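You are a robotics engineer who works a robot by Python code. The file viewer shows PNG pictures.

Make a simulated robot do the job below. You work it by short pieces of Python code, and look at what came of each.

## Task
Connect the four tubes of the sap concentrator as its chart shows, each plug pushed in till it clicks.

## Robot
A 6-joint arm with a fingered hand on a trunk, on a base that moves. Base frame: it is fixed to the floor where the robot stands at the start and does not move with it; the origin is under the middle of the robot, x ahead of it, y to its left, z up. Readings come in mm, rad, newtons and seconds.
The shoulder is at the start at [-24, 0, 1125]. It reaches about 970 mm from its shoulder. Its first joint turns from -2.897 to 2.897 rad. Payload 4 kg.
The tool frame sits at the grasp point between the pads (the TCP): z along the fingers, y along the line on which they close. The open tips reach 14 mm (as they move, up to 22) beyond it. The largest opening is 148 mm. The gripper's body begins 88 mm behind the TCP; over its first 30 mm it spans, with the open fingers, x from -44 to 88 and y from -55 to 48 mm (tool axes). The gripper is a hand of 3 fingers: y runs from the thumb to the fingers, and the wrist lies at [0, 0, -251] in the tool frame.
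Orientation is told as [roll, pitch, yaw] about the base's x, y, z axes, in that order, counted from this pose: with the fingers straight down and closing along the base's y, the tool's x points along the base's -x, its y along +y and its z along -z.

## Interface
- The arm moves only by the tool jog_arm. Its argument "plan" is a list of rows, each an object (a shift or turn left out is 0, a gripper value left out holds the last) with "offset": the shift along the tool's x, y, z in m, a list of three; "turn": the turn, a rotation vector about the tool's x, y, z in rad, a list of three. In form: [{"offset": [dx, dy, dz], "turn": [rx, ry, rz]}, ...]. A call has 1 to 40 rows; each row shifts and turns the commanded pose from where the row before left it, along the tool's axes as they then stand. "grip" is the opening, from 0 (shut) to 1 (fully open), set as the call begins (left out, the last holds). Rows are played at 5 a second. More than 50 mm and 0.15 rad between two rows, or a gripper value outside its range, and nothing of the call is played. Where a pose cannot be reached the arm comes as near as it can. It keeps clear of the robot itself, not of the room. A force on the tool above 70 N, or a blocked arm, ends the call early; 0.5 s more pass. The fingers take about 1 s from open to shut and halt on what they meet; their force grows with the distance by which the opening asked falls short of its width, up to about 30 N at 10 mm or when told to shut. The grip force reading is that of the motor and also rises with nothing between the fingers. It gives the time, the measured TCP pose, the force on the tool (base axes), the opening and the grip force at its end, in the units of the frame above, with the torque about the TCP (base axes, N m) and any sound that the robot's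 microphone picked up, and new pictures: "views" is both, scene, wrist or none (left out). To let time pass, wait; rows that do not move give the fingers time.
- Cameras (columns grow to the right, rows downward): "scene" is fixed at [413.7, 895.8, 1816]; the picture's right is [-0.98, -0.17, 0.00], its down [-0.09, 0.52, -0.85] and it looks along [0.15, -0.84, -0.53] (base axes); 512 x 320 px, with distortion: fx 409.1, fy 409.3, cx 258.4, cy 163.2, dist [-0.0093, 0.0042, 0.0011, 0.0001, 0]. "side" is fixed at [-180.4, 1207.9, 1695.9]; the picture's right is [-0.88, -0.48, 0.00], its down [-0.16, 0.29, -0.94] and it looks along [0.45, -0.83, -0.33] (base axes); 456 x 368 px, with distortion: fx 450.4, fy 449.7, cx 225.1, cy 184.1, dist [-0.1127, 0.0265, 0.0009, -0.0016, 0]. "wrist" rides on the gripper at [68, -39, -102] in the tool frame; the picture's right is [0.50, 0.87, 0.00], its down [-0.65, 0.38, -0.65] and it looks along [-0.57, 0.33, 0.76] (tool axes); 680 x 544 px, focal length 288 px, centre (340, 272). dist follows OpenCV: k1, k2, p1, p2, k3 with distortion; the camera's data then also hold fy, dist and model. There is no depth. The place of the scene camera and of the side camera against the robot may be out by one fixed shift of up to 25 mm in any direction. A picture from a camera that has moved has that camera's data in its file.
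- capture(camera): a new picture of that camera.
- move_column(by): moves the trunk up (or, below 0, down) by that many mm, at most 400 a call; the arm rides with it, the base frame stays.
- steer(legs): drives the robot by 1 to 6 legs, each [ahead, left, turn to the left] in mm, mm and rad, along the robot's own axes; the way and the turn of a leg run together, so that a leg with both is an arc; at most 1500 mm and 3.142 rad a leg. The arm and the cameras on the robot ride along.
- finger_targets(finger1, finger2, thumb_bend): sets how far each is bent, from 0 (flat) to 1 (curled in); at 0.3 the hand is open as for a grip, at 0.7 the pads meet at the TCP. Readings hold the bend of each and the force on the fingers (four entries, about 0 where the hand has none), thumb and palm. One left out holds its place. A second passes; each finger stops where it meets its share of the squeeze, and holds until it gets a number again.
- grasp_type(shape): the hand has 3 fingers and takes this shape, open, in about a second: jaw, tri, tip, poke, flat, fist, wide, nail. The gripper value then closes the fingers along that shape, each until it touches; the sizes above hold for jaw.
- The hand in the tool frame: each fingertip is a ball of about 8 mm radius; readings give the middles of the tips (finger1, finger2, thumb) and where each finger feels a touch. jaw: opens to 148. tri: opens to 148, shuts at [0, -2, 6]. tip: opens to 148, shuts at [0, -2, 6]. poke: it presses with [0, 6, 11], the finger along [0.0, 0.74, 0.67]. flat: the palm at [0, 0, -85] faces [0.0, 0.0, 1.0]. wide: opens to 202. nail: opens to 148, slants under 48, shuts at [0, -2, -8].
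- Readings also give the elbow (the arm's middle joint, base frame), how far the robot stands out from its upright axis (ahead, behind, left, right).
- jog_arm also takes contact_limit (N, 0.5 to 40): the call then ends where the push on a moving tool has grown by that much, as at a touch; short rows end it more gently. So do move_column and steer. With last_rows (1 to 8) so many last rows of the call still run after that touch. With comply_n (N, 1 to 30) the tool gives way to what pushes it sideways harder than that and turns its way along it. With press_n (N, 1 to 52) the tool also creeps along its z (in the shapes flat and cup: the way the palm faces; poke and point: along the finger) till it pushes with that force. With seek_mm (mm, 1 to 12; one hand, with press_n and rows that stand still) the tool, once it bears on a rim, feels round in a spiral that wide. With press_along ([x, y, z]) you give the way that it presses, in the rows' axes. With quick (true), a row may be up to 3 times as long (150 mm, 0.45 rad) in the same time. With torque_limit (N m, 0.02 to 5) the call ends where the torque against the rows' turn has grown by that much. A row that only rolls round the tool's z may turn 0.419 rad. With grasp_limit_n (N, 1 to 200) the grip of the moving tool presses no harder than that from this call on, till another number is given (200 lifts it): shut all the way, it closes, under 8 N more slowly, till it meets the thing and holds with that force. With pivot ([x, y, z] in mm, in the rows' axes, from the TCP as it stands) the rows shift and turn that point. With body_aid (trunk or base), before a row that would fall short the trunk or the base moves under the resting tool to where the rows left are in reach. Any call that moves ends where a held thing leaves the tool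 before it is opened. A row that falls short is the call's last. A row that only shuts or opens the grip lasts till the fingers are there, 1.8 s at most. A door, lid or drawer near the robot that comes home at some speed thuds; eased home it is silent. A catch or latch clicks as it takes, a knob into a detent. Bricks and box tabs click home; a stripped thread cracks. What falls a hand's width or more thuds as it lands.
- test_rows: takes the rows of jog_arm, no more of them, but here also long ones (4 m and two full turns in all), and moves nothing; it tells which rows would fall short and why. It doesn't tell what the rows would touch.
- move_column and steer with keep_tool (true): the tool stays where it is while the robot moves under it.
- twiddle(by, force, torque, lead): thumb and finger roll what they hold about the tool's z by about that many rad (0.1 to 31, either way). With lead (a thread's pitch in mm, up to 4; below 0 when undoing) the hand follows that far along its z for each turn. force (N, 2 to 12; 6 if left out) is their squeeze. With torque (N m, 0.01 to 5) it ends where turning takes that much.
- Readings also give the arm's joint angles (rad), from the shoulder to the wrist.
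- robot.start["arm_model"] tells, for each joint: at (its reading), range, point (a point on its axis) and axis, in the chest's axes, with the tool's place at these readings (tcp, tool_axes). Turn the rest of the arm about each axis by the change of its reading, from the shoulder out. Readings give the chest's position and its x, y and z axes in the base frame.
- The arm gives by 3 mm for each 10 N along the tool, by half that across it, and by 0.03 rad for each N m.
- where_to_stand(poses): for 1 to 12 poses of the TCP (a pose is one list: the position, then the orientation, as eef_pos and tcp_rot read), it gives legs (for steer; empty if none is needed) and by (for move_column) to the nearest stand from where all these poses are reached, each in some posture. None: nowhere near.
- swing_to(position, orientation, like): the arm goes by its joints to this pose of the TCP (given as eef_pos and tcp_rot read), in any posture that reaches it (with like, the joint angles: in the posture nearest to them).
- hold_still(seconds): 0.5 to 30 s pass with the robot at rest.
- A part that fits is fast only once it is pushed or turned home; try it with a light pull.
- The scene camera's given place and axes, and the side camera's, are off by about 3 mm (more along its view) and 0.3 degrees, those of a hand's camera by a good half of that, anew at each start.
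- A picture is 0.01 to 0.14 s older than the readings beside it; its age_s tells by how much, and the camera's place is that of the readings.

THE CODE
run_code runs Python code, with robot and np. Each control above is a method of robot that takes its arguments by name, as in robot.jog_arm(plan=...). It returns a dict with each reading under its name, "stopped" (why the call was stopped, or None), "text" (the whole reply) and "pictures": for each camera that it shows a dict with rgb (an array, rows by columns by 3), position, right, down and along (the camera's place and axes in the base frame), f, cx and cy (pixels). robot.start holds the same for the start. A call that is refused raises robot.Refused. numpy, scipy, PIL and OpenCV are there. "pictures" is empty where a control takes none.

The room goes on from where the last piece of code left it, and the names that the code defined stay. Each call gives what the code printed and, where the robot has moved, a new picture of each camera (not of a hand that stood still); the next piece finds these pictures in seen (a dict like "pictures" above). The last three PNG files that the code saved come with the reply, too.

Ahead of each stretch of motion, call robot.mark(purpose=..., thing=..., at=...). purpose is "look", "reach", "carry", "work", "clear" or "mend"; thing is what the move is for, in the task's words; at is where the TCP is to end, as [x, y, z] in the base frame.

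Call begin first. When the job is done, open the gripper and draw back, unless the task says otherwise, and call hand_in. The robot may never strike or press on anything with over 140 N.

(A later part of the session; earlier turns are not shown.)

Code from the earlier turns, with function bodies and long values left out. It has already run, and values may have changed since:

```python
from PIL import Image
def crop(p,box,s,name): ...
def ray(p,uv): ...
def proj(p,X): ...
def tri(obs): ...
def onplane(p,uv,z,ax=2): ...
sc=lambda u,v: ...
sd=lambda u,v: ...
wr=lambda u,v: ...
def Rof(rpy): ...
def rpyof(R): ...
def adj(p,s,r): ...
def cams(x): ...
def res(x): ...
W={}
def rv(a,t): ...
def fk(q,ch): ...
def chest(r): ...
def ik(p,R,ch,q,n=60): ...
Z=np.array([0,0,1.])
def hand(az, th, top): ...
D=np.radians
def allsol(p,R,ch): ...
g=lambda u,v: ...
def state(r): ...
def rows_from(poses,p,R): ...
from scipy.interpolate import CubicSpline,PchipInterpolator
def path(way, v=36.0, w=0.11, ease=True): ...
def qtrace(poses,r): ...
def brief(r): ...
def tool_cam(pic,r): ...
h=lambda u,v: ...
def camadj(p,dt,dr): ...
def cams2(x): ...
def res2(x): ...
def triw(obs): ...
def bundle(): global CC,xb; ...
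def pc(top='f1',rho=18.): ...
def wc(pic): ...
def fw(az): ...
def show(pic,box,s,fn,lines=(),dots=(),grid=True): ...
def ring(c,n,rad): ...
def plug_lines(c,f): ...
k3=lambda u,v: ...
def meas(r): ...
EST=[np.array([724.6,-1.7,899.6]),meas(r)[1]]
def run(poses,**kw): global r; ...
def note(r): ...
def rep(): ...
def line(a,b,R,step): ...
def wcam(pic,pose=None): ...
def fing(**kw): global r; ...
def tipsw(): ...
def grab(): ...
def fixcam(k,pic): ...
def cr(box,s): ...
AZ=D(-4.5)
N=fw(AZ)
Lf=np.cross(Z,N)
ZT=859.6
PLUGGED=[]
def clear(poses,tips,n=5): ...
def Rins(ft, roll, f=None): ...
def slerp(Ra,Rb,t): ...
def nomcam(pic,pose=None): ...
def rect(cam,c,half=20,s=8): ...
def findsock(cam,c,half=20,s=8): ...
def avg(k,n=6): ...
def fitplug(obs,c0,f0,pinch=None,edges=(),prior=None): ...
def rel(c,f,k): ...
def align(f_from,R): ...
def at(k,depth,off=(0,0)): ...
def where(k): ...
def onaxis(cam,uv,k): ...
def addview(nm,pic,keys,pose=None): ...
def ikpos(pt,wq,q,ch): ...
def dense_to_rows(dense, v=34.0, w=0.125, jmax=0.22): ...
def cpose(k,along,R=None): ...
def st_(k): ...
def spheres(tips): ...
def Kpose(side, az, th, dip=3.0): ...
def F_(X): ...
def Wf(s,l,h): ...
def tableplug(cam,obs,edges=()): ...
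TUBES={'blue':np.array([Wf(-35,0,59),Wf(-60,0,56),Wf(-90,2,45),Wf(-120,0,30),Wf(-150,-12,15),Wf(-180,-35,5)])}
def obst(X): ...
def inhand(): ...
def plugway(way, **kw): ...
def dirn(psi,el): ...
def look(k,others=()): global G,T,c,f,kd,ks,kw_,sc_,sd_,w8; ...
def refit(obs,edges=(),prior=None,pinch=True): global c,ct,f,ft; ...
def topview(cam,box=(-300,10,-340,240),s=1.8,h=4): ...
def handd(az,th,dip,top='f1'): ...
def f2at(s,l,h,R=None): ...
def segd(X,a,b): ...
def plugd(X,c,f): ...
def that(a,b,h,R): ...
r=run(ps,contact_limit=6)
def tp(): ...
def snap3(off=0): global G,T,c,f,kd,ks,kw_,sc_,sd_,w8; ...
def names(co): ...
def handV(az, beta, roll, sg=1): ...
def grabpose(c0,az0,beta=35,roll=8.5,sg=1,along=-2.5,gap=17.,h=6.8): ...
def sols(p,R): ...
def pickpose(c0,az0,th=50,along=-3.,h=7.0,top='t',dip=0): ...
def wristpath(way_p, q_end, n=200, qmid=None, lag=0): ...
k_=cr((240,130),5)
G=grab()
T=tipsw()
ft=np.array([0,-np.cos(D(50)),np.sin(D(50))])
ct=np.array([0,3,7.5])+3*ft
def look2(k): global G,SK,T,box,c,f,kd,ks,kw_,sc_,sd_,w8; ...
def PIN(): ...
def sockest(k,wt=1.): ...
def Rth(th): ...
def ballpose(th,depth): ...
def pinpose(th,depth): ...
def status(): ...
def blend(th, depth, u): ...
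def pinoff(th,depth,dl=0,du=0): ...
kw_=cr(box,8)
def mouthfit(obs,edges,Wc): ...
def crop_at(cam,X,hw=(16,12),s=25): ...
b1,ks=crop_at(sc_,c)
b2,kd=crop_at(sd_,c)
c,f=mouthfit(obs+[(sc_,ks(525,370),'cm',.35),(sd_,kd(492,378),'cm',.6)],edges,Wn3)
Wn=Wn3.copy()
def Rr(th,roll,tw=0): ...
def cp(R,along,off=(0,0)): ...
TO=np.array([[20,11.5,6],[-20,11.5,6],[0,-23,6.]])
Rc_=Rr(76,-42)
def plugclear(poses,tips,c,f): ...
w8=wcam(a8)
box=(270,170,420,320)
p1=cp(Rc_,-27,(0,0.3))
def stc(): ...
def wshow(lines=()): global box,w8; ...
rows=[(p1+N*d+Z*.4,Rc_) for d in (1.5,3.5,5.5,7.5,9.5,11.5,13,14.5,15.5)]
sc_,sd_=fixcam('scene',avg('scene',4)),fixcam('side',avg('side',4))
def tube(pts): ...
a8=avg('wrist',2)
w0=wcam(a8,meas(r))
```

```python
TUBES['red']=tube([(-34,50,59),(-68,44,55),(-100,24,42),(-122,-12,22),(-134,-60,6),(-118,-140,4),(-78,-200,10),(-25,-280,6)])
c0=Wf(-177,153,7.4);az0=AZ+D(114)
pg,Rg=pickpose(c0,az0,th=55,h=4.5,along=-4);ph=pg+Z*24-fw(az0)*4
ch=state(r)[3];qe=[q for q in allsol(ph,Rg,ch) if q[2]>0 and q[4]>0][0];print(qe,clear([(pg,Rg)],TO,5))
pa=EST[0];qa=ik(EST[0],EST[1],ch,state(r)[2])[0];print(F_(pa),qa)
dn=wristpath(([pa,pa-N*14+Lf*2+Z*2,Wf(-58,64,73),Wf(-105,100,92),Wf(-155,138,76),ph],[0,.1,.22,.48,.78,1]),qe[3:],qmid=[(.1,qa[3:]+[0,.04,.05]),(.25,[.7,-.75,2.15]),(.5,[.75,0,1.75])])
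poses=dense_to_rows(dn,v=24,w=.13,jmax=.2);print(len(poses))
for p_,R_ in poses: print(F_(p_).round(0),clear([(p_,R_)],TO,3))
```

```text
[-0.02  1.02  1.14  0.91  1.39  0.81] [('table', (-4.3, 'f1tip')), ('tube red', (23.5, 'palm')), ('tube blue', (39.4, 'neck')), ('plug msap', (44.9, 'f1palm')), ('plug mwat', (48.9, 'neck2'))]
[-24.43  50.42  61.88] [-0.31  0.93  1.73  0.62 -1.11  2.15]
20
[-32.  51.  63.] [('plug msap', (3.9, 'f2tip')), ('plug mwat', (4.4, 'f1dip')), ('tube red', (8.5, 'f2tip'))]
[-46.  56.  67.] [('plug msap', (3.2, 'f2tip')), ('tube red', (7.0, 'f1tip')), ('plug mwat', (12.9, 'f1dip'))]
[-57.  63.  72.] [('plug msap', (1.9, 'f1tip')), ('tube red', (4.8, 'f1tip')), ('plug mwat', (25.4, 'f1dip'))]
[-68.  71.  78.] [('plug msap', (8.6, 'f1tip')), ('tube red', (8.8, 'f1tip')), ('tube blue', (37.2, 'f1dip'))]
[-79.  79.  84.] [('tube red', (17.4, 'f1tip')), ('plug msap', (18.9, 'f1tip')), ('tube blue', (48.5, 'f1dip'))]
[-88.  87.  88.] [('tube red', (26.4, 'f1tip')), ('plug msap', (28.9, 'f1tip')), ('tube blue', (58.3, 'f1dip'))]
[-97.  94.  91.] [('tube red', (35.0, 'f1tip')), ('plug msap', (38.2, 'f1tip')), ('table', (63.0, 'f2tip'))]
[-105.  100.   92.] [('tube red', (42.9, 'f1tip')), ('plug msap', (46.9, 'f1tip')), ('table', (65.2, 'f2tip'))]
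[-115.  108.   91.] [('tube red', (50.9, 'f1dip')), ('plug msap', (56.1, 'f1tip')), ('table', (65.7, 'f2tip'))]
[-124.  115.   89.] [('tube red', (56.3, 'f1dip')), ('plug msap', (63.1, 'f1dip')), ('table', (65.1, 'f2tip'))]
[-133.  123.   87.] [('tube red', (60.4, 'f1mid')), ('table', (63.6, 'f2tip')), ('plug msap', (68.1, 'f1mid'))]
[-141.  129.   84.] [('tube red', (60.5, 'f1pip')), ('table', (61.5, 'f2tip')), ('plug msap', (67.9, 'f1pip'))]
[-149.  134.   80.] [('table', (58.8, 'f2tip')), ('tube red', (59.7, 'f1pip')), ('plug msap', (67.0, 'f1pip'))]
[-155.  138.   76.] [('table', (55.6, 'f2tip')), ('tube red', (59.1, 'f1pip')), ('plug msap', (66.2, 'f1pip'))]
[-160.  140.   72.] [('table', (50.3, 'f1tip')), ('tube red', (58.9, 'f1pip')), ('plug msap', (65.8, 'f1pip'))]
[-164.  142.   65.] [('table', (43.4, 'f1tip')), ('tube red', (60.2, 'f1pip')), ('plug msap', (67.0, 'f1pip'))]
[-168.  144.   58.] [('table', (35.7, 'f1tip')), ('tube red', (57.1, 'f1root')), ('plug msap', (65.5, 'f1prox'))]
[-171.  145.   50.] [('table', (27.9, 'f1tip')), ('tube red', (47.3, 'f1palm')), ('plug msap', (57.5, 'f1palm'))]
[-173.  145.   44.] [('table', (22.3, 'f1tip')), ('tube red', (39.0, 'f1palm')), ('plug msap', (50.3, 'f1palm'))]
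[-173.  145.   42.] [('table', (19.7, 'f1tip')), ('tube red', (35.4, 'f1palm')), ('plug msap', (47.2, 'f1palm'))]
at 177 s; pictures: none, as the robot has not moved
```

```python
dn=wristpath(([pa,pa-N*14+Lf*2+Z*2,Wf(-59,62,76),Wf(-105,100,94),Wf(-155,138,76),ph],[0,.1,.22,.48,.78,1]),qe[3:],qmid=[(.1,qa[3:]+[0,.04,.05]),(.25,[.7,-.75,2.15]),(.5,[.75,0,1.75])])
poses=dense_to_rows(dn,v=24,w=.13,jmax=.2);print(clear(poses[1:],TO,3))
robot.mark(purpose='clear',thing='red tube plug',at=[float(x) for x in poses[3][0]])
run([(pa+N*2,EST[1]),(pa+N*1,EST[1])]+poses[:4],grip=.22);print(note(r),r['wrist_force'])
robot.mark(purpose='reach',thing='yellow tube plug',at=[float(x) for x in ph])
run(poses[4:]+[poses[-1]]);tp()
def hshow(c0,az0):
    global G,w8,T,k_
    G=grab();w8=wcam(G['wrist']);T=tipsw();u,v=proj(w8,c0)[0].round().astype(int);b=(u-75,v-75,u+75,v+75);k_=cr(b,6);show(w8,b,6,'a.png',plug_lines(c0,fw(az0)),dots=list(T))
hshow(c0,az0)
```

```text
[('plug msap', (2.2, 'f2tip')), ('tube red', (7.0, 'f2tip')), ('plug mwat', (13.1, 'f1dip'))]
[] [0.4, 0.0, 0.5]
[[-151.9, 152.1, 28.4], [-190.4, 136.2, 29.1], [-180.1, 163.6, 57.9]] [-0.5, -0.3, 0.4] [0.61, 0.61, 0.61] [0.0, 0.0, 0.0, 0.1, 0.0, 0.1] [[20.6, 12.6, 5.4], [-21.0, 11.4, 5.8], [-0.5, -24.1, 6.3]] []
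at 182 s; pictures: scene, wrist, side, a.png
```

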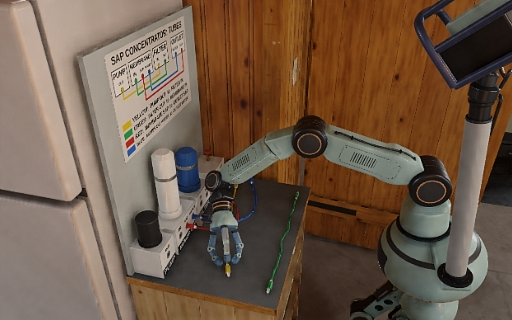

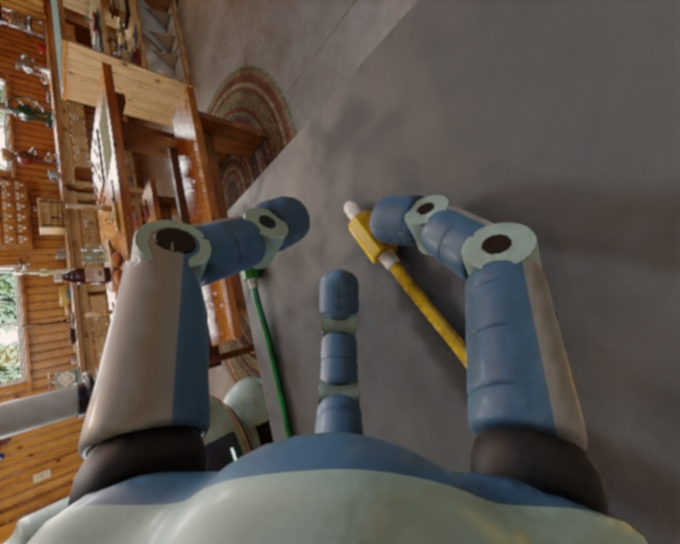

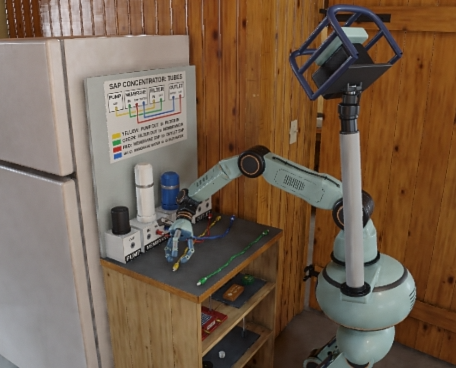

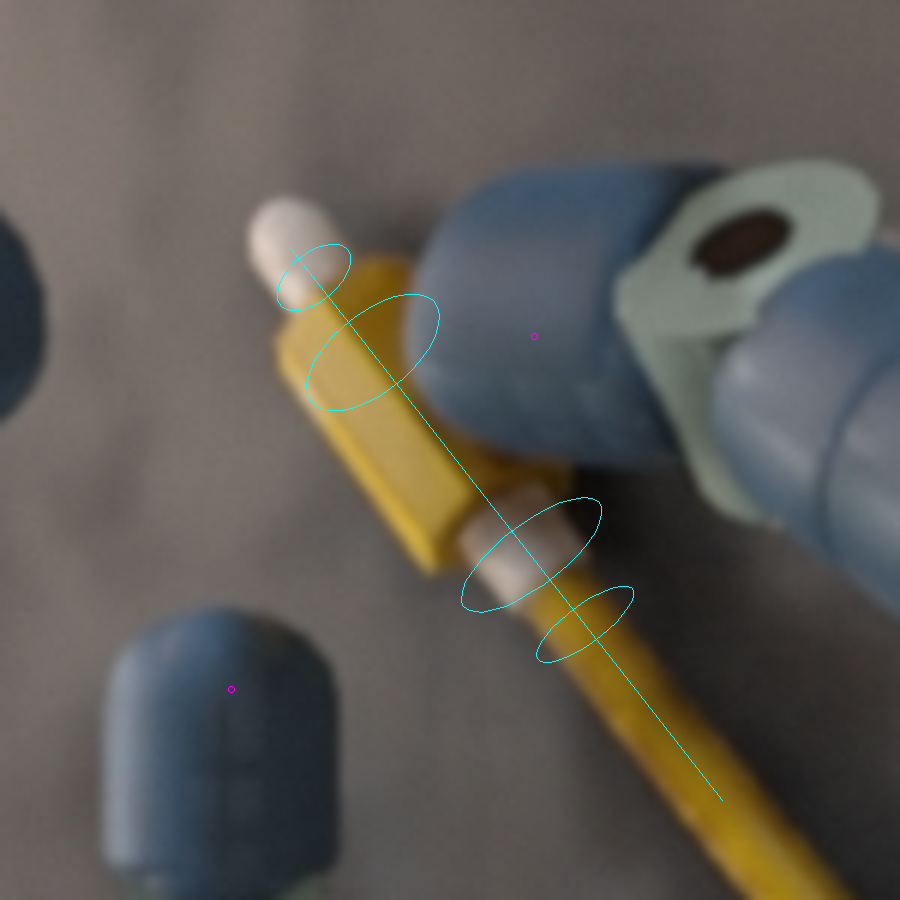

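```python
c0,az0=tableplug(w8,[(k_(288,237),'ball'),(k_(502,518),'rear'),(k_(552,583),'collar')],edges=[(k_(276,352),7.7),(k_(432,576),7.7),(k_(575,472),7.7)])
def pickpose(c0,az0,th=55,along=-4.5,h=5.6,top='t',dip=0):
    R=handd(az0,D(th),dip,top);p=c0+fw(az0)*along-R@[0,8.,6.5];p[2]=ZT+h-(R@[0,10,6])[2]
    return p,R
def descend(c0,az0,thing,**kw):
    global pg,Rg
    pg,Rg=pickpose(c0,az0,**kw)
    poses=path([tuple(EST),(pg+Z*13,Rg),(pg,Rg)],v=7,w=.05)
    robot.mark(purpose='reach',thing=thing,at=[float(x) for x in pg])
    run(poses+[poses[-1]],grip=.17);EST[:]=[pg,Rg];tp();T=tipsw()
    print('along',(T-c0)@fw(az0),'across',(T-c0)@np.cross(fw(az0),Z))
descend(c0,az0,'yellow tube plug');hshow(c0,az0)
```

```text
plug [-178.94  157.7     7.4 ] heading off the panel normal 112.6 res [ 0.51  0.15 -0.66 -0.35 -0.25  0.56 -0.23  0.45 -0.18  0.04]
[[-160.1, 159.2, 10.1], [-191.3, 146.4, 10.7], [-183.1, 168.5, 32.9]] [-0.1, 0.1, 2.8] [0.64, 0.64, 0.63] [1.8, 1.7, 0.0, 0.0, 0.0, 0.0] [[17.3, 8.1, 4.5], [-16.5, 7.5, 4.3], [-0.4, -20.6, 5.7]] ['touch: [[19.6, 15.2, 11.1], [-19.6, 14.8, 11.4], -]']
along [-5.86 -5.65 11.6 ] across [ 18.02 -15.78   0.33]
at 184 s; pictures: scene, wrist, side, a.png
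```

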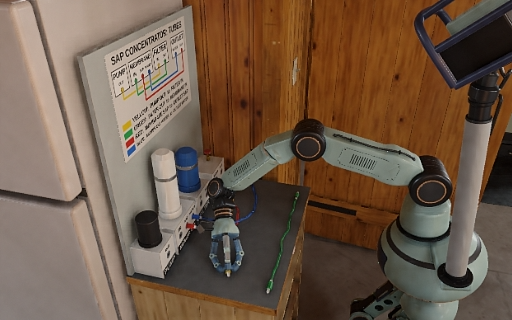

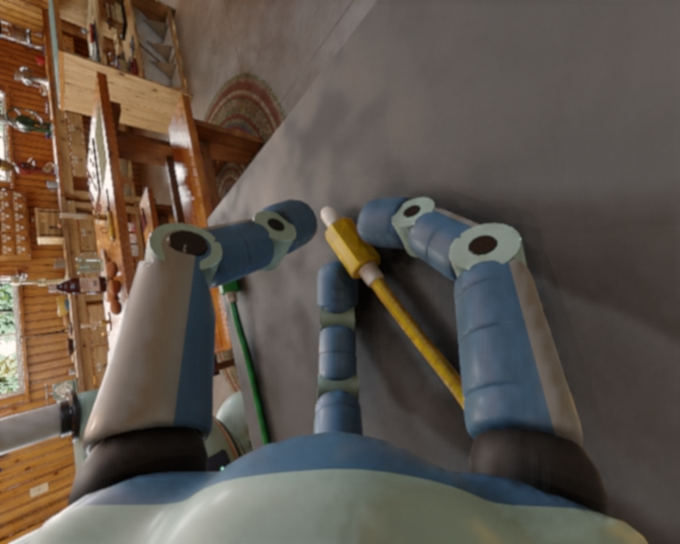

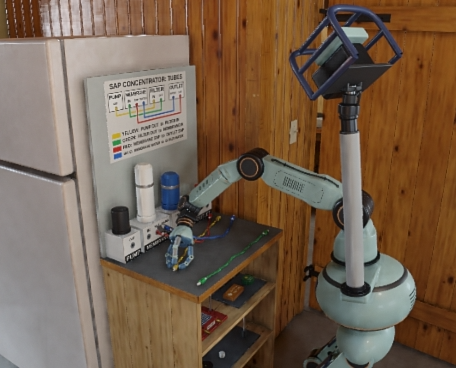

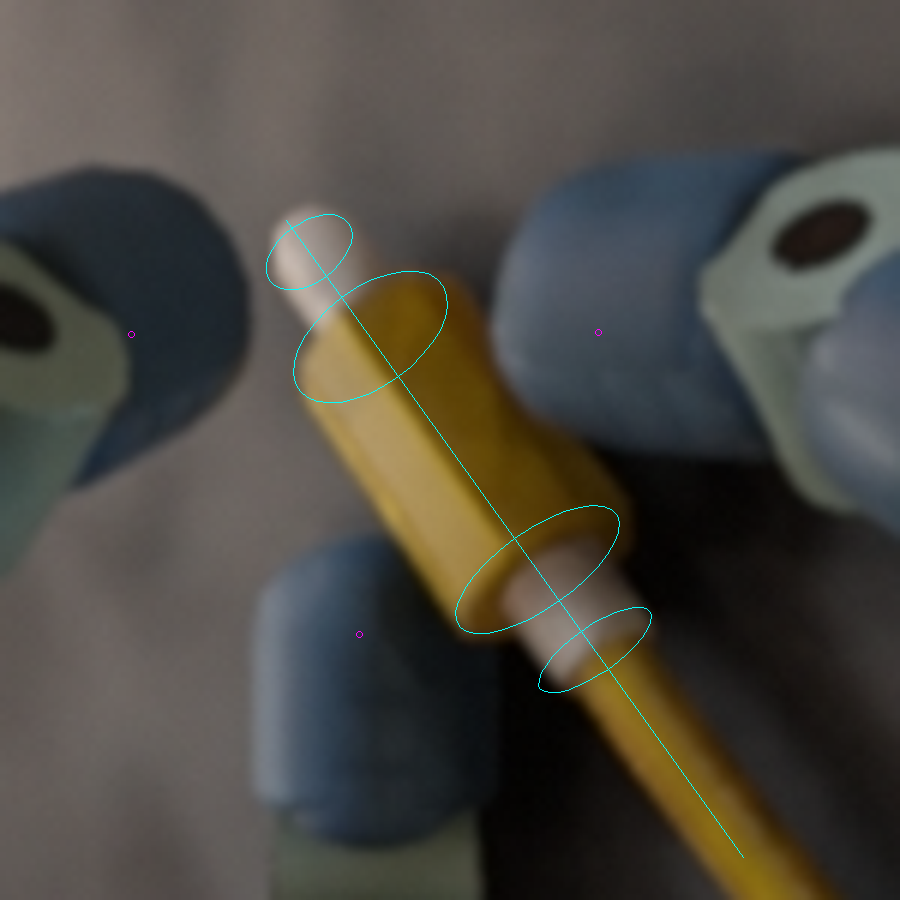

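```python
fing(finger1=.76,finger2=.76);tp();hshow(c0,az0)
```

```text
[[-165.0, 159.7, 12.3], [-190.3, 149.3, 12.2], [-183.4, 168.0, 31.8]] [-0.9, -0.3, -0.2] [0.67, 0.67, 0.63] [6.8, 6.9, 0.0, 0.1, 0.1, 0.1] [[13.4, 3.8, 4.9], [-14.0, 3.8, 5.0], [-0.4, -20.6, 5.7]] ['mean force: [0.25, 0.14, 1.12]', 'touch: [[8.3, 4.5, 6.0], [-7.5, 5.2, 4.8], -]']
at 185 s; pictures: scene, wrist, side, a.png
```

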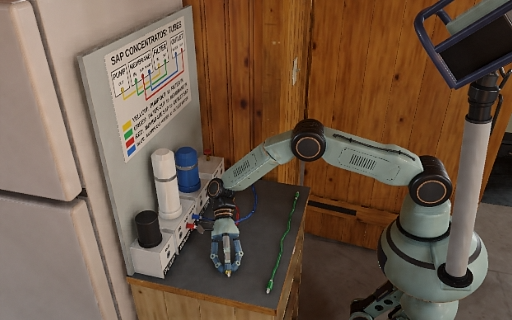

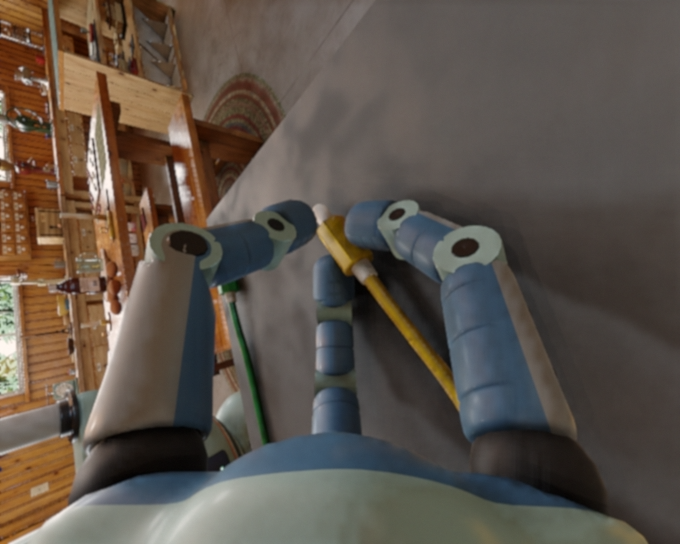

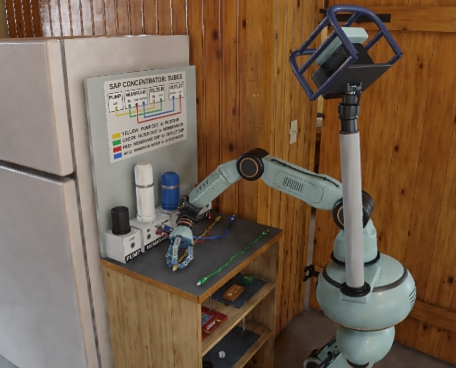

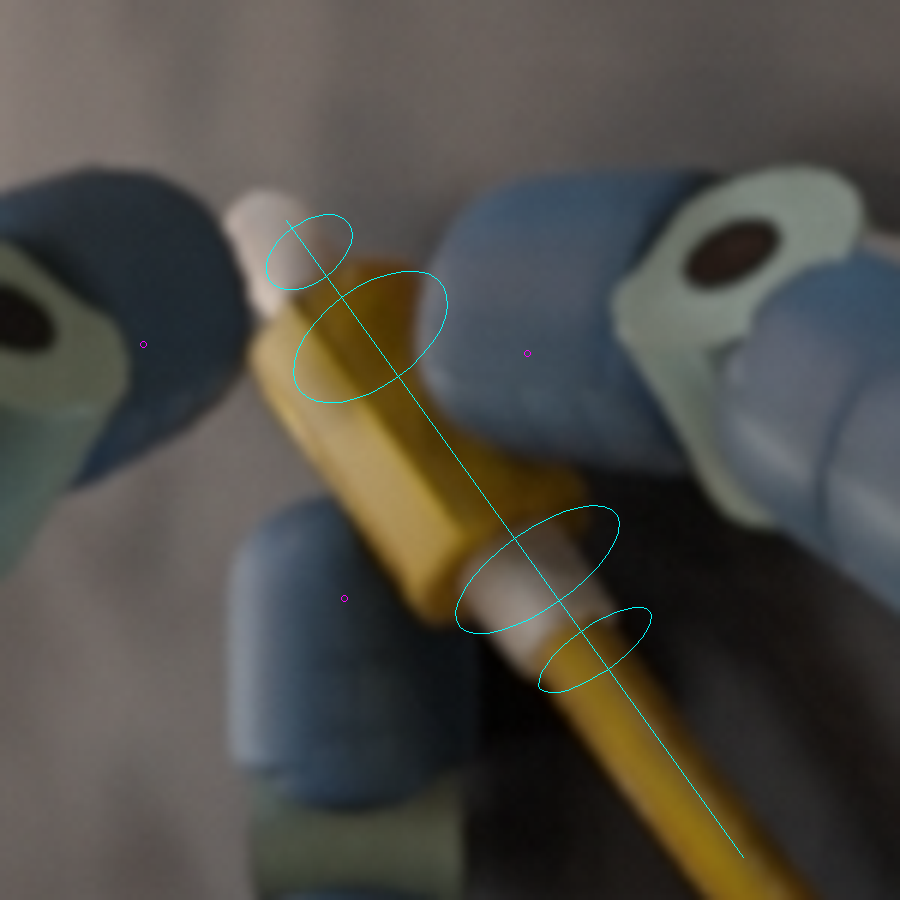

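```python
fing(finger1=.78,finger2=.78);tp()
def guess(th,along=-4.5):
    global ft,ct
    ft=np.array([0,-np.cos(D(th)),np.sin(D(th))]);ct=EST[1].T@(PIN().mean(0)-EST[0])-along*ft
T=tipsw();guess(55)
def wlook():
    global w8,box,kw_,c,f,T
    a8=avg('wrist',2);a8['rgb']=np.clip((a8['rgb']/255.)**.8*290,0,255).astype(np.uint8);w8=wcam(a8);T=tipsw();c,f=inhand()
    box=(280,175,400,295);kw_=cr(box,8);show(w8,box,8,'a.png',plug_lines(c,f))
wlook()
```

```text
[[-165.4, 159.8, 15.4], [-190.7, 150.1, 15.1], [-183.4, 167.9, 31.9]] [0.4, -0.6, -0.5] [0.69, 0.69, 0.64] [11.5, 11.5, 0.0, 0.0, 0.0, 0.1] [[13.1, 1.2, 3.4], [-14.0, 1.0, 4.2], [-0.4, -20.6, 5.7]] ['mean force: [-0.07, -0.41, -0.2]', 'touch: [[7.3, 1.6, 4.0], [-8.9, 0.9, 3.5], -]']
wrist 3.3173659169550174
at 186 s; pictures: scene, wrist, side, a.png
```

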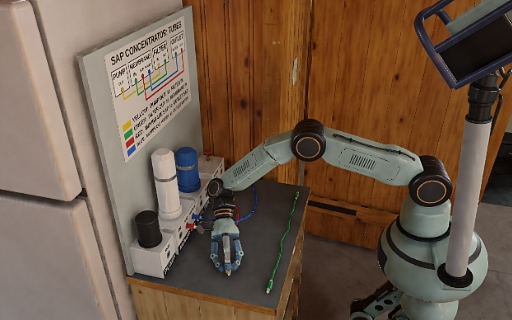

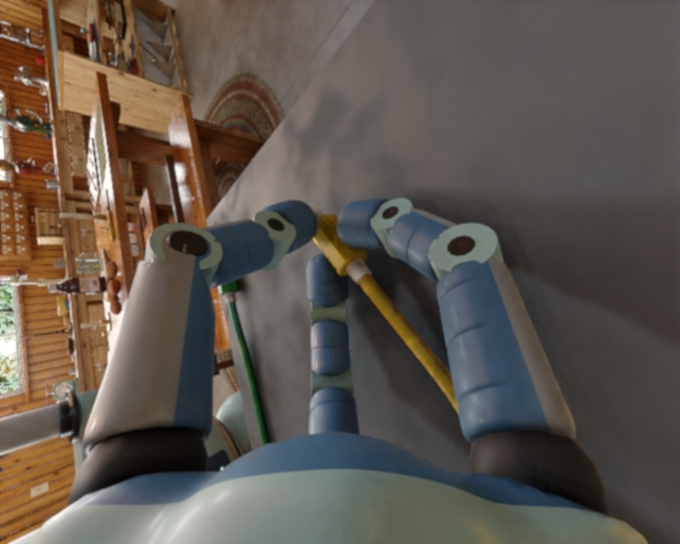

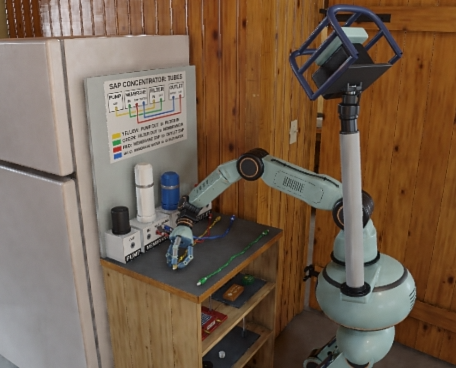

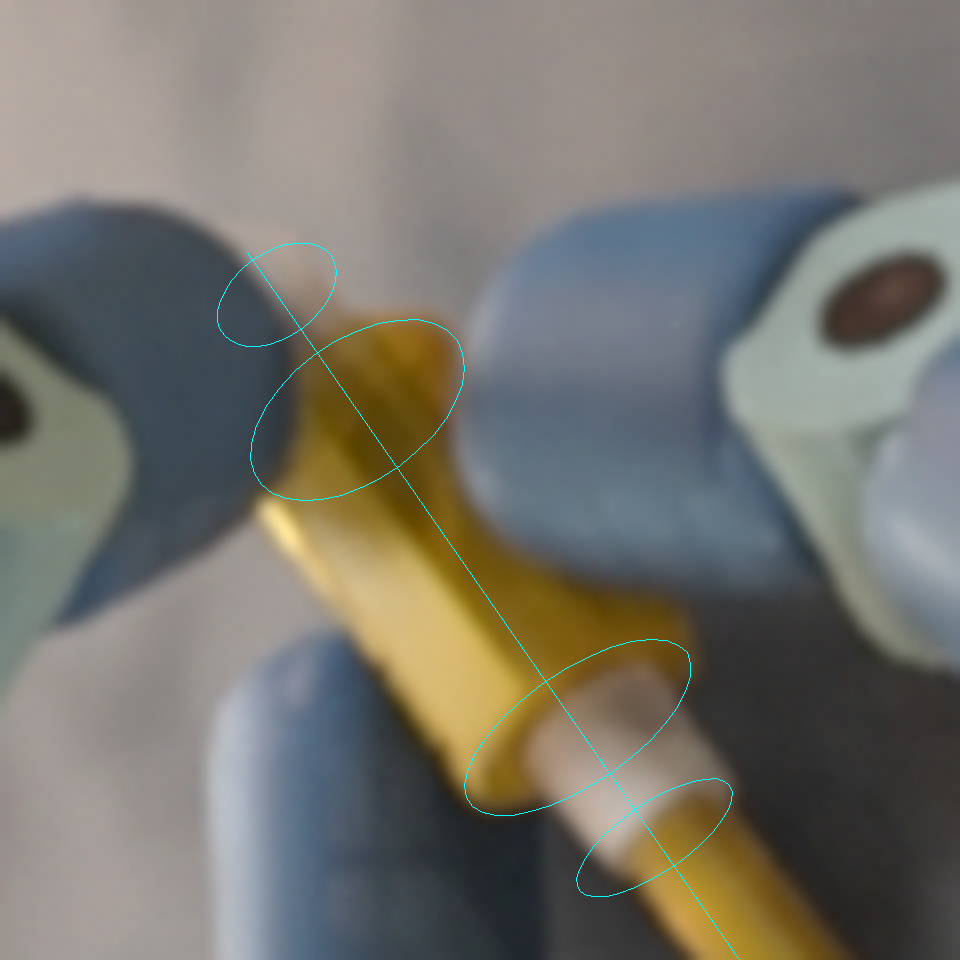

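```python
refit([(w8,kw_(262,280),'ball',1.5),(w8,kw_(585,715),'rear',.6),(w8,kw_(668,825),'collar',.6)],edges=[(w8,kw_(257,512),7.7,.4),(w8,kw_(475,800),7.7,.4),(w8,kw_(692,632),7.7,.4),(w8,kw_(450,345),7.7,.4)])
def theta(): return np.degrees(np.arctan2(ft[2],-ft[1]))
print('theta',theta())
ROLL=-8;K='pump';Ri=Rth(theta()-3);pe=W[K]+N*(-15-28)-Ri@ct
qe=[q for q in allsol(pe,Ri,ch) if q[2]>0 and q[4]<0][0];print(qe)
pa=EST[0];qa=ik(EST[0],EST[1],ch,state(r)[2])[0];print(F_(pa),F_(pe),qa)
TH=np.array([[13,1.2,4],[-13,1.2,4],[0,-20.6,6.]])
dn=wristpath(([pa,pa+Z*22+N*4,Wf(-140,172,58),Wf(-85,188,65),pe],[0,.18,.45,.78,1]),qe[3:],qmid=[(.15,qa[3:]+[0,-.1,.03]),(.55,[1.3,.2,1.35]),(.9,qe[3:]+[-.02,.05,-.03])])
poses=dense_to_rows(dn,v=20,w=.11,jmax=.17);print(len(poses),clear(poses[1:],TH))
for p_,R_ in poses:
    f_=R_@ft;print(F_(p_+R_@ct).round(0),np.degrees([np.arctan2(f_@Lf,f_@N),np.arcsin(f_[2])]).round(0),clear([(p_,R_)],TH,2))
```

```text
plug [673.62  28.9  873.72] az 109.0 el 3.7 sd [0.92 0.48 1.05] [1.37 1.93] res [-1.03  0.85 -0.42  0.17  0.13  0.03  0.54  0.06  0.02 -0.59  0.03 -0.09  0.14 -0.08]
tool [-0.62 -1.85  8.06] [-0.02 -0.63  0.78] along [-5.51 -5.1 ] off-chord 0.3
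theta 51.302673241595976
[-0.49  0.82  1.47  1.56 -0.55  1.84]
[-176.93  152.87   17.23] [-50.63 190.59  64.2 ] [-0.03  1.05  1.16  0.94  1.34  0.79]
22 [('table', (22.8, 'f2tip')), ('box', (23.4, 'thtip')), ('black', (36.8, 'thtip')), ('tube red', (42.6, 'f1palm')), ('plug msap', (56.4, 'f1palm'))]
[-180.  160.   21.] [113.   3.] [('table', (11.5, 'f2tip')), ('tube red', (33.1, 'palm'))]
[-177.  160.   32.] [110.   0.] [('table', (22.8, 'f2tip')), ('tube red', (42.6, 'f1palm'))]
[-173.  160.   38.] [105.  -3.] [('table', (29.5, 'f2tip')), ('tube red', (51.1, 'f1palm'))]
[-169.  163.   42.] [99. -5.] [('table', (33.3, 'f2tip')), ('tube red', (57.8, 'f1root'))]
[-164.  166.   44.] [94. -7.] [('table', (36.2, 'f2tip')), ('tube red', (62.5, 'f1root'))]
[-159.  169.   47.] [88. -9.] [('table', (38.6, 'f2tip')), ('tube red', (67.5, 'f1root'))]
[-153.  171.   49.] [ 82. -10.] [('table', (40.6, 'f2tip')), ('tube red', (71.1, 'f1prox'))]
[-148.  174.   50.] [ 76. -12.] [('table', (42.2, 'f2tip')), ('tube red', (74.3, 'f1pip'))]
[-142.  176.   52.] [ 70. -13.] [('table', (43.6, 'f2tip')), ('tube red', (75.2, 'f1pip'))]
[-137.  178.   53.] [ 64. -14.] [('table', (44.6, 'f2tip')), ('tube red', (76.4, 'f1pip'))]
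[-131.  180.   54.] [ 58. -15.] [('table', (45.5, 'f2tip')), ('tube red', (77.8, 'f1pip'))]
[-125.  182.   55.] [ 52. -15.] [('table', (46.4, 'f2tip')), ('tube red', (79.7, 'f1pip'))]
[-117.  184.   56.] [ 46. -15.] [('table', (47.4, 'f2tip')), ('tube red', (81.8, 'f1pip'))]
[-109.  186.   57.] [ 40. -14.] [('table', (48.2, 'f2tip')), ('tube red', (84.1, 'f1pip'))]
[-102.  187.   58.] [ 34. -14.] [('table', (48.9, 'f2tip')), ('box', (82.6, 'thtip'))]
[-95. 188.  59.] [ 28. -13.] [('table', (49.5, 'f2tip')), ('box', (74.8, 'thtip'))]
[-87. 189.  60.] [ 22. -11.] [('table', (49.9, 'f2tip')), ('box', (67.1, 'thtip'))]
[-80. 190.  60.] [ 16. -10.] [('table', (50.1, 'f2tip')), ('box', (59.5, 'thtip'))]
[-72. 190.  60.] [11. -8.] [('table', (50.2, 'f2tip')), ('box', (51.6, 'thtip'))]
[-62. 190.  61.] [ 5. -6.] [('box', (41.7, 'thtip')), ('table', (50.3, 'f2tip'))]
[-50. 190.  60.] [ 2. -4.] [('box', (29.9, 'thtip')), ('black', (43.3, 'thtip'))]
[-43. 191.  60.] [ 0. -3.] [('box', (23.4, 'thtip')), ('black', (36.8, 'thtip'))]
at 186 s; pictures: none, as the robot has not moved
```

```python
dn=wristpath(([pa,pa+Z*14+N*4,Wf(-135,172,40),Wf(-85,188,54),pe],[0,.16,.48,.78,1]),qe[3:],qmid=[(.15,qa[3:]+[0,-.1,.03]),(.55,[1.3,.2,1.35]),(.9,qe[3:]+[-.02,.05,-.03])])
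poses=dense_to_rows(dn,v=20,w=.11,jmax=.17);print(len(poses),clear(poses[1:],TH))
robot.mark(purpose='carry',thing='yellow tube plug to PUMP OUT',at=[float(x) for x in pe])
run(poses+[poses[-1]]);tp();look2('pump')
```

```text
21 [('table', (18.7, 'f2tip')), ('box', (23.4, 'thtip')), ('black', (36.8, 'thtip')), ('tube red', (40.7, 'f1palm')), ('plug msap', (55.2, 'f1palm'))]
[[-48.5, 179.0, 64.4], [-50.2, 202.2, 56.6], [-32.8, 193.0, 75.8]] [0.3, -1.4, 0.1] [0.7, 0.69, 0.63] [10.1, 9.5, 0.0, 0.0, 0.0, 0.0] [[12.0, -0.3, 2.8], [-12.1, 4.2, 4.5], [-0.4, -20.6, 5.7]] ['touch: [[7.0, 1.9, 8.0], [-7.3, 4.1, 5.8], -]']
wrist 3.7303299812572086
pump [ 0.   -1.53  1.97] (64, array([ 1.53, -1.97, 11.77]), np.float64(0.05))
scene 0.798663330078125
side 0.8134216882786677
at 191 s; pictures: scene, wrist, side, a.png, b.png, c.png
```

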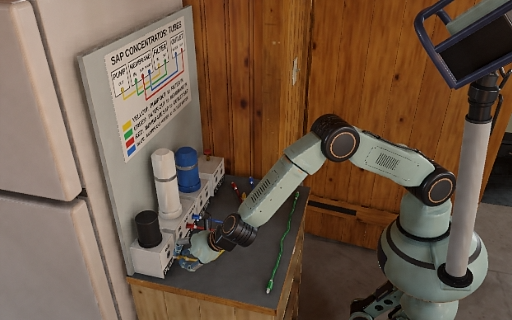

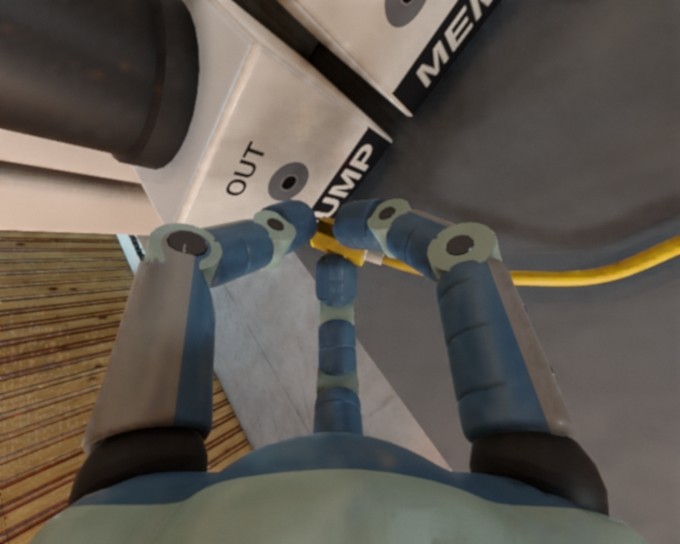

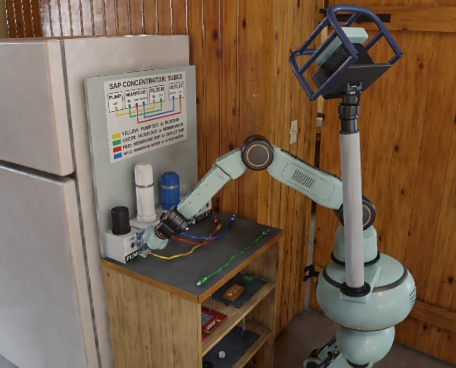

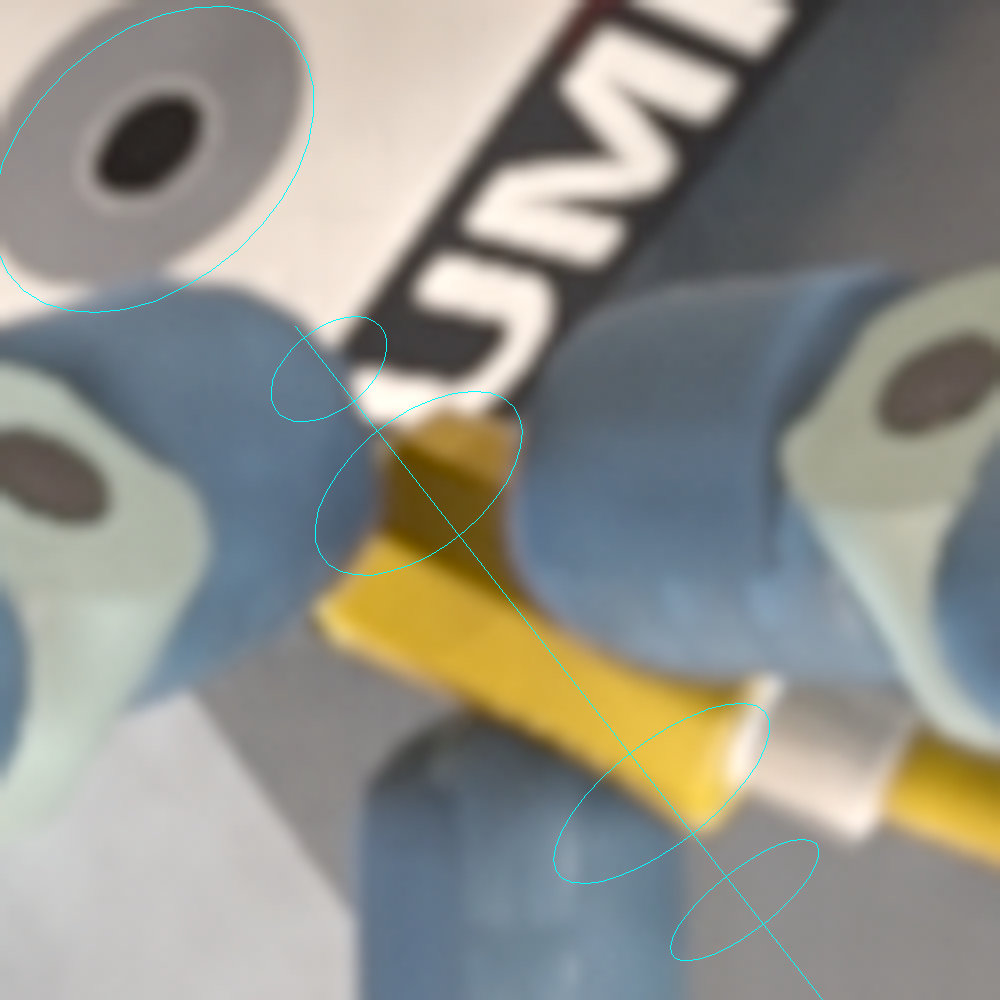

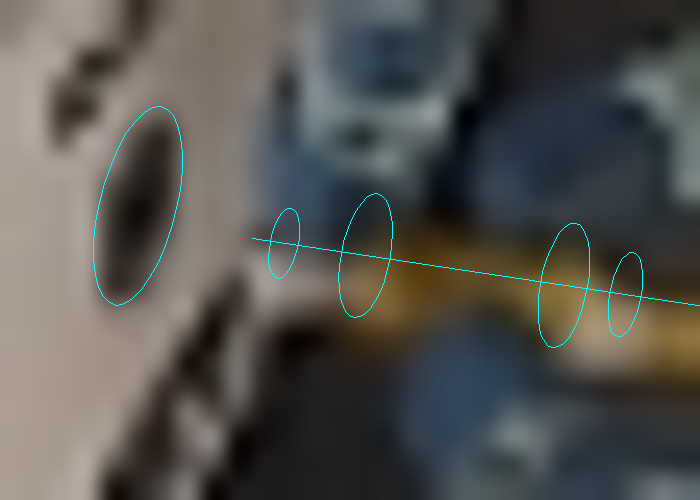

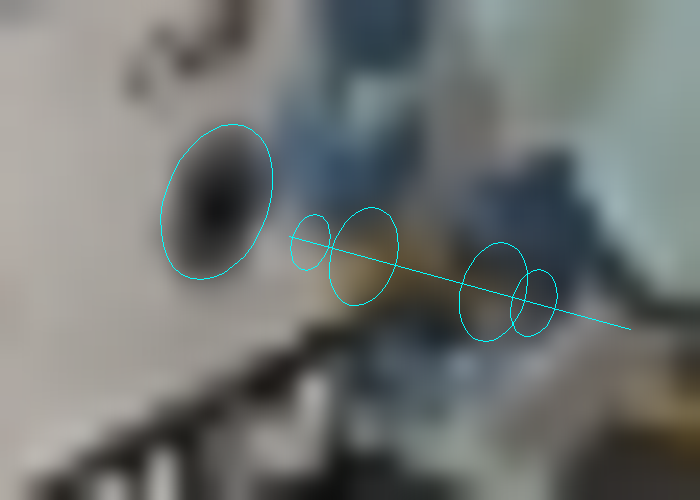

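```python
f=dirn(15,15);
refit([(w8,kw_(750,722),'rear',1.),(w8,kw_(890,772),'collar',.8),(sc_,ks(275,292),'ball',.5),(sc_,ks(612,338),'cm',.5),(sd_,kd(340,290),'front',.6)],edges=[(w8,kw_(322,630),7.7,.4),(w8,kw_(700,832),7.7,.4),(w8,kw_(455,407),7.7,.4),(w8,kw_(860,838),5.2,.4)])
print('theta',theta());rel(c,f,'pump')
show(w8,box,8,'a.png',plug_lines(c,f))
Image.fromarray(topview(sc_,(-380,10,-380,240),1.6)).save('b.png');Image.fromarray(topview(sd_,(-380,10,-380,240),1.6)).save('c.png')
```

```text
plug [814.17  48.92 913.94] az 14.7 el 13.0 sd [0.44 0.33 0.81] [0.96 2.92] res [ 1.89 -1.5  -0.15 -0.08 -1.18 -0.82 -1.05 -1.59  0.26 -0.68  0.27  1.15  1.28 -2.57  0.13 -0.14  2.13 -1.44]
tool [-1.33  1.48 13.09] [-0.29 -0.81  0.51] along [-8.47 -1.  ] off-chord 4.3
theta 32.08348063527722
tip: depth -15.7 left 9.0 up 0.5 | yaw 18.7 pitch 13.0
at 191 s; pictures: a.png, b.png, c.png
```

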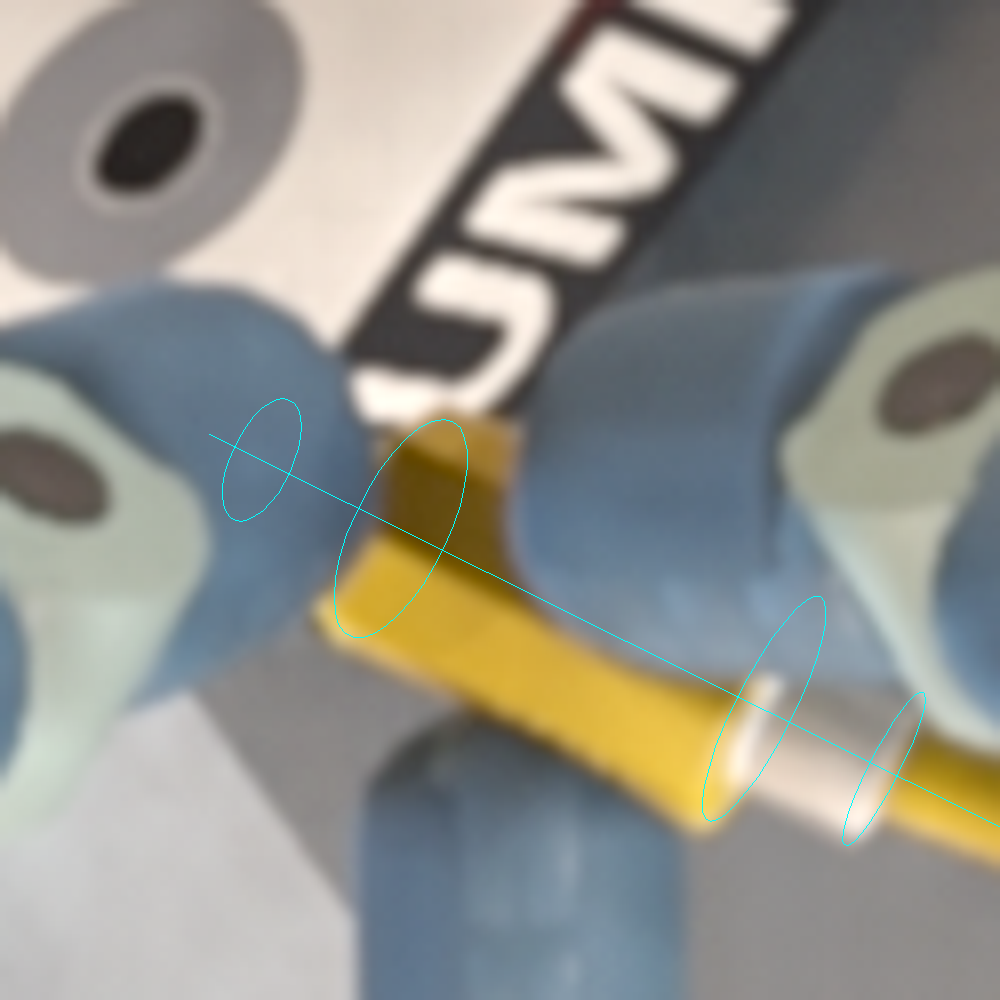

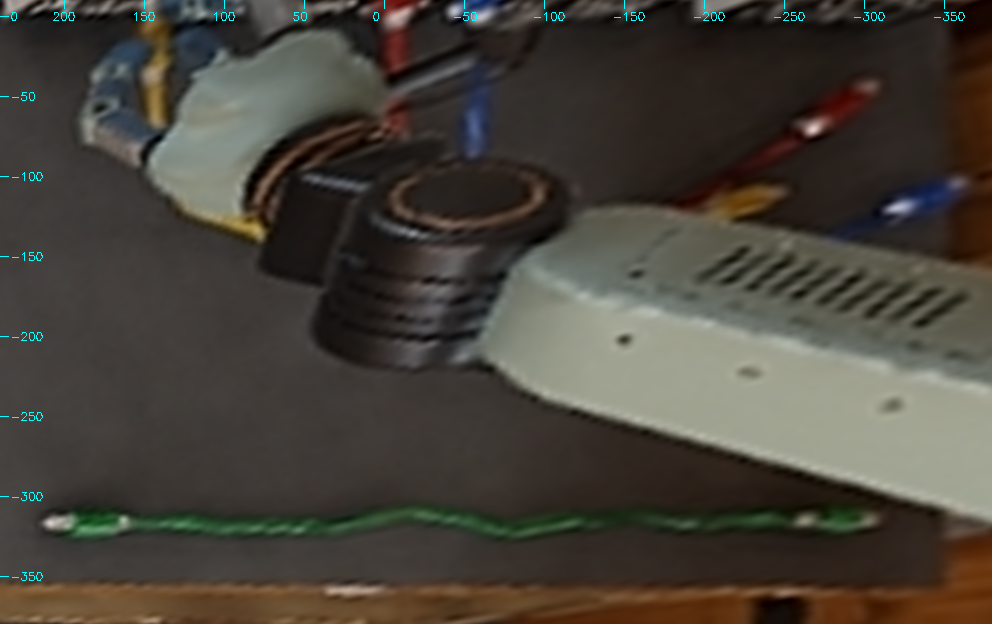

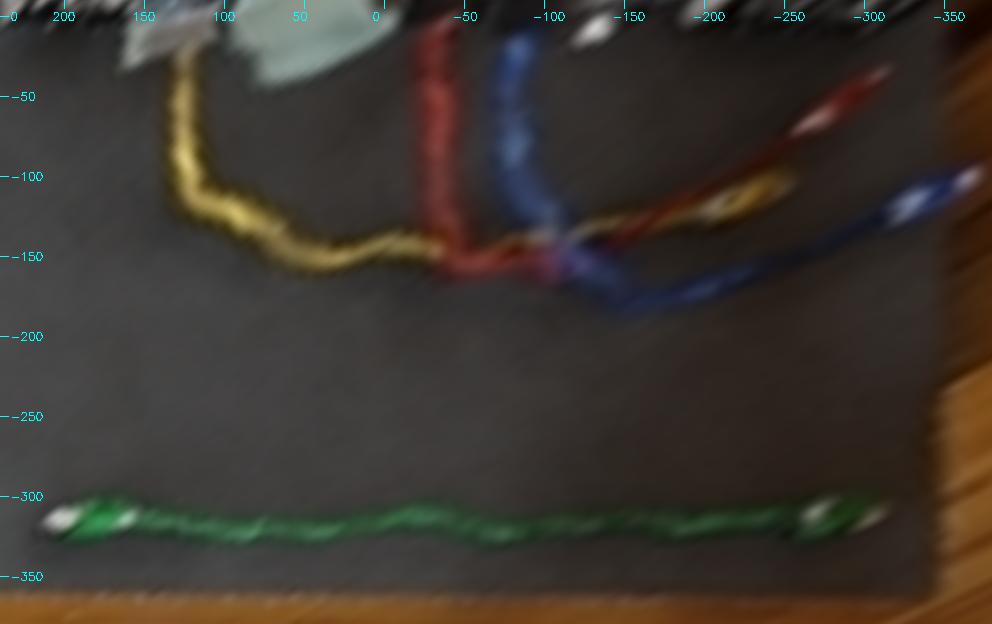

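```python
c0=Wf(-88,192,7.4);az0=AZ+D(60)
pg,Rg=pickpose(c0,az0,h=17)
qe=[q for q in allsol(pg,Rg,ch) if q[2]>0 and q[4]>0][0];print(qe)
pa=EST[0];qa=ik(EST[0],EST[1],ch,state(r)[2])[0]
dn=wristpath(([pa,Wf(-68,190,58),Wf(-84,189,42),pg],[0,.35,.72,1]),qe[3:])
poses=dense_to_rows(dn,v=14,w=.11,jmax=.17);print(len(poses),clear(poses[1:],TH))
p_,R_=poses[-1];print(F_(p_+R_@(ct-13*ft)),F_(p_+R_@(ct-21*ft)),F_(p_+R_@(ct+24*ft)))
```

```text
[-0.13  0.84  1.6   1.81  0.67  0.68]
13 [('table', (16.4, 'f2tip')), ('box', (27.7, 'thtip')), ('black', (41.2, 'thtip')), ('tube red', (45.4, 'f1palm')), ('plug msap', (51.3, 'cam'))]
[-89.33 184.87  15.06] [-90.88 177.61  12.08] [-82.17 218.45  28.86]
at 191 s; pictures: none, as the robot has not moved
```

```python
pg,Rg=pickpose(c0,az0,h=11)
dn=wristpath(([pa,Wf(-68,190,58),Wf(-84,189,40),pg],[0,.35,.72,1]),qe[3:]*0+[q for q in allsol(pg,Rg,ch) if q[2]>0 and q[4]>0][0][3:])
poses=dense_to_rows(dn,v=12,w=.11,jmax=.17)
robot.mark(purpose='mend',thing='yellow tube plug (seat it afresh in the fingers)',at=[float(x) for x in pg])
run(poses);tp()
run([(pg,Rg)]*2,grip=.18);tp();hshow(c0,az0)
```

```text
[[-86.2, 185.9, 25.9], [-95.5, 189.9, 20.3], [-82.1, 202.2, 37.3]] [0.3, -0.1, -0.3] [0.74, 0.72, 0.64] [0.0, 0.0, 0.1, 0.0, 0.1, 0.0] [[4.2, -2.0, -1.0], [-5.8, 3.3, 1.3], [-0.4, -20.6, 5.7]] ['stopped in row 13: the held thing left the tool; the commanded pose is now the measured one']
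[[-73.5, 176.4, 10.3], [-105.1, 195.6, 10.4], [-80.9, 201.7, 37.7]] [-0.4, 0.0, 1.1] [0.62, 0.63, 0.63] [0.0, 0.0, 0.0, 0.0, 0.0, 0.1] [[19.8, 11.2, 6.3], [-17.2, 10.7, 6.9], [0.7, -21.6, 5.5]] []
at 195 s; pictures: scene, wrist, side, a.png
```

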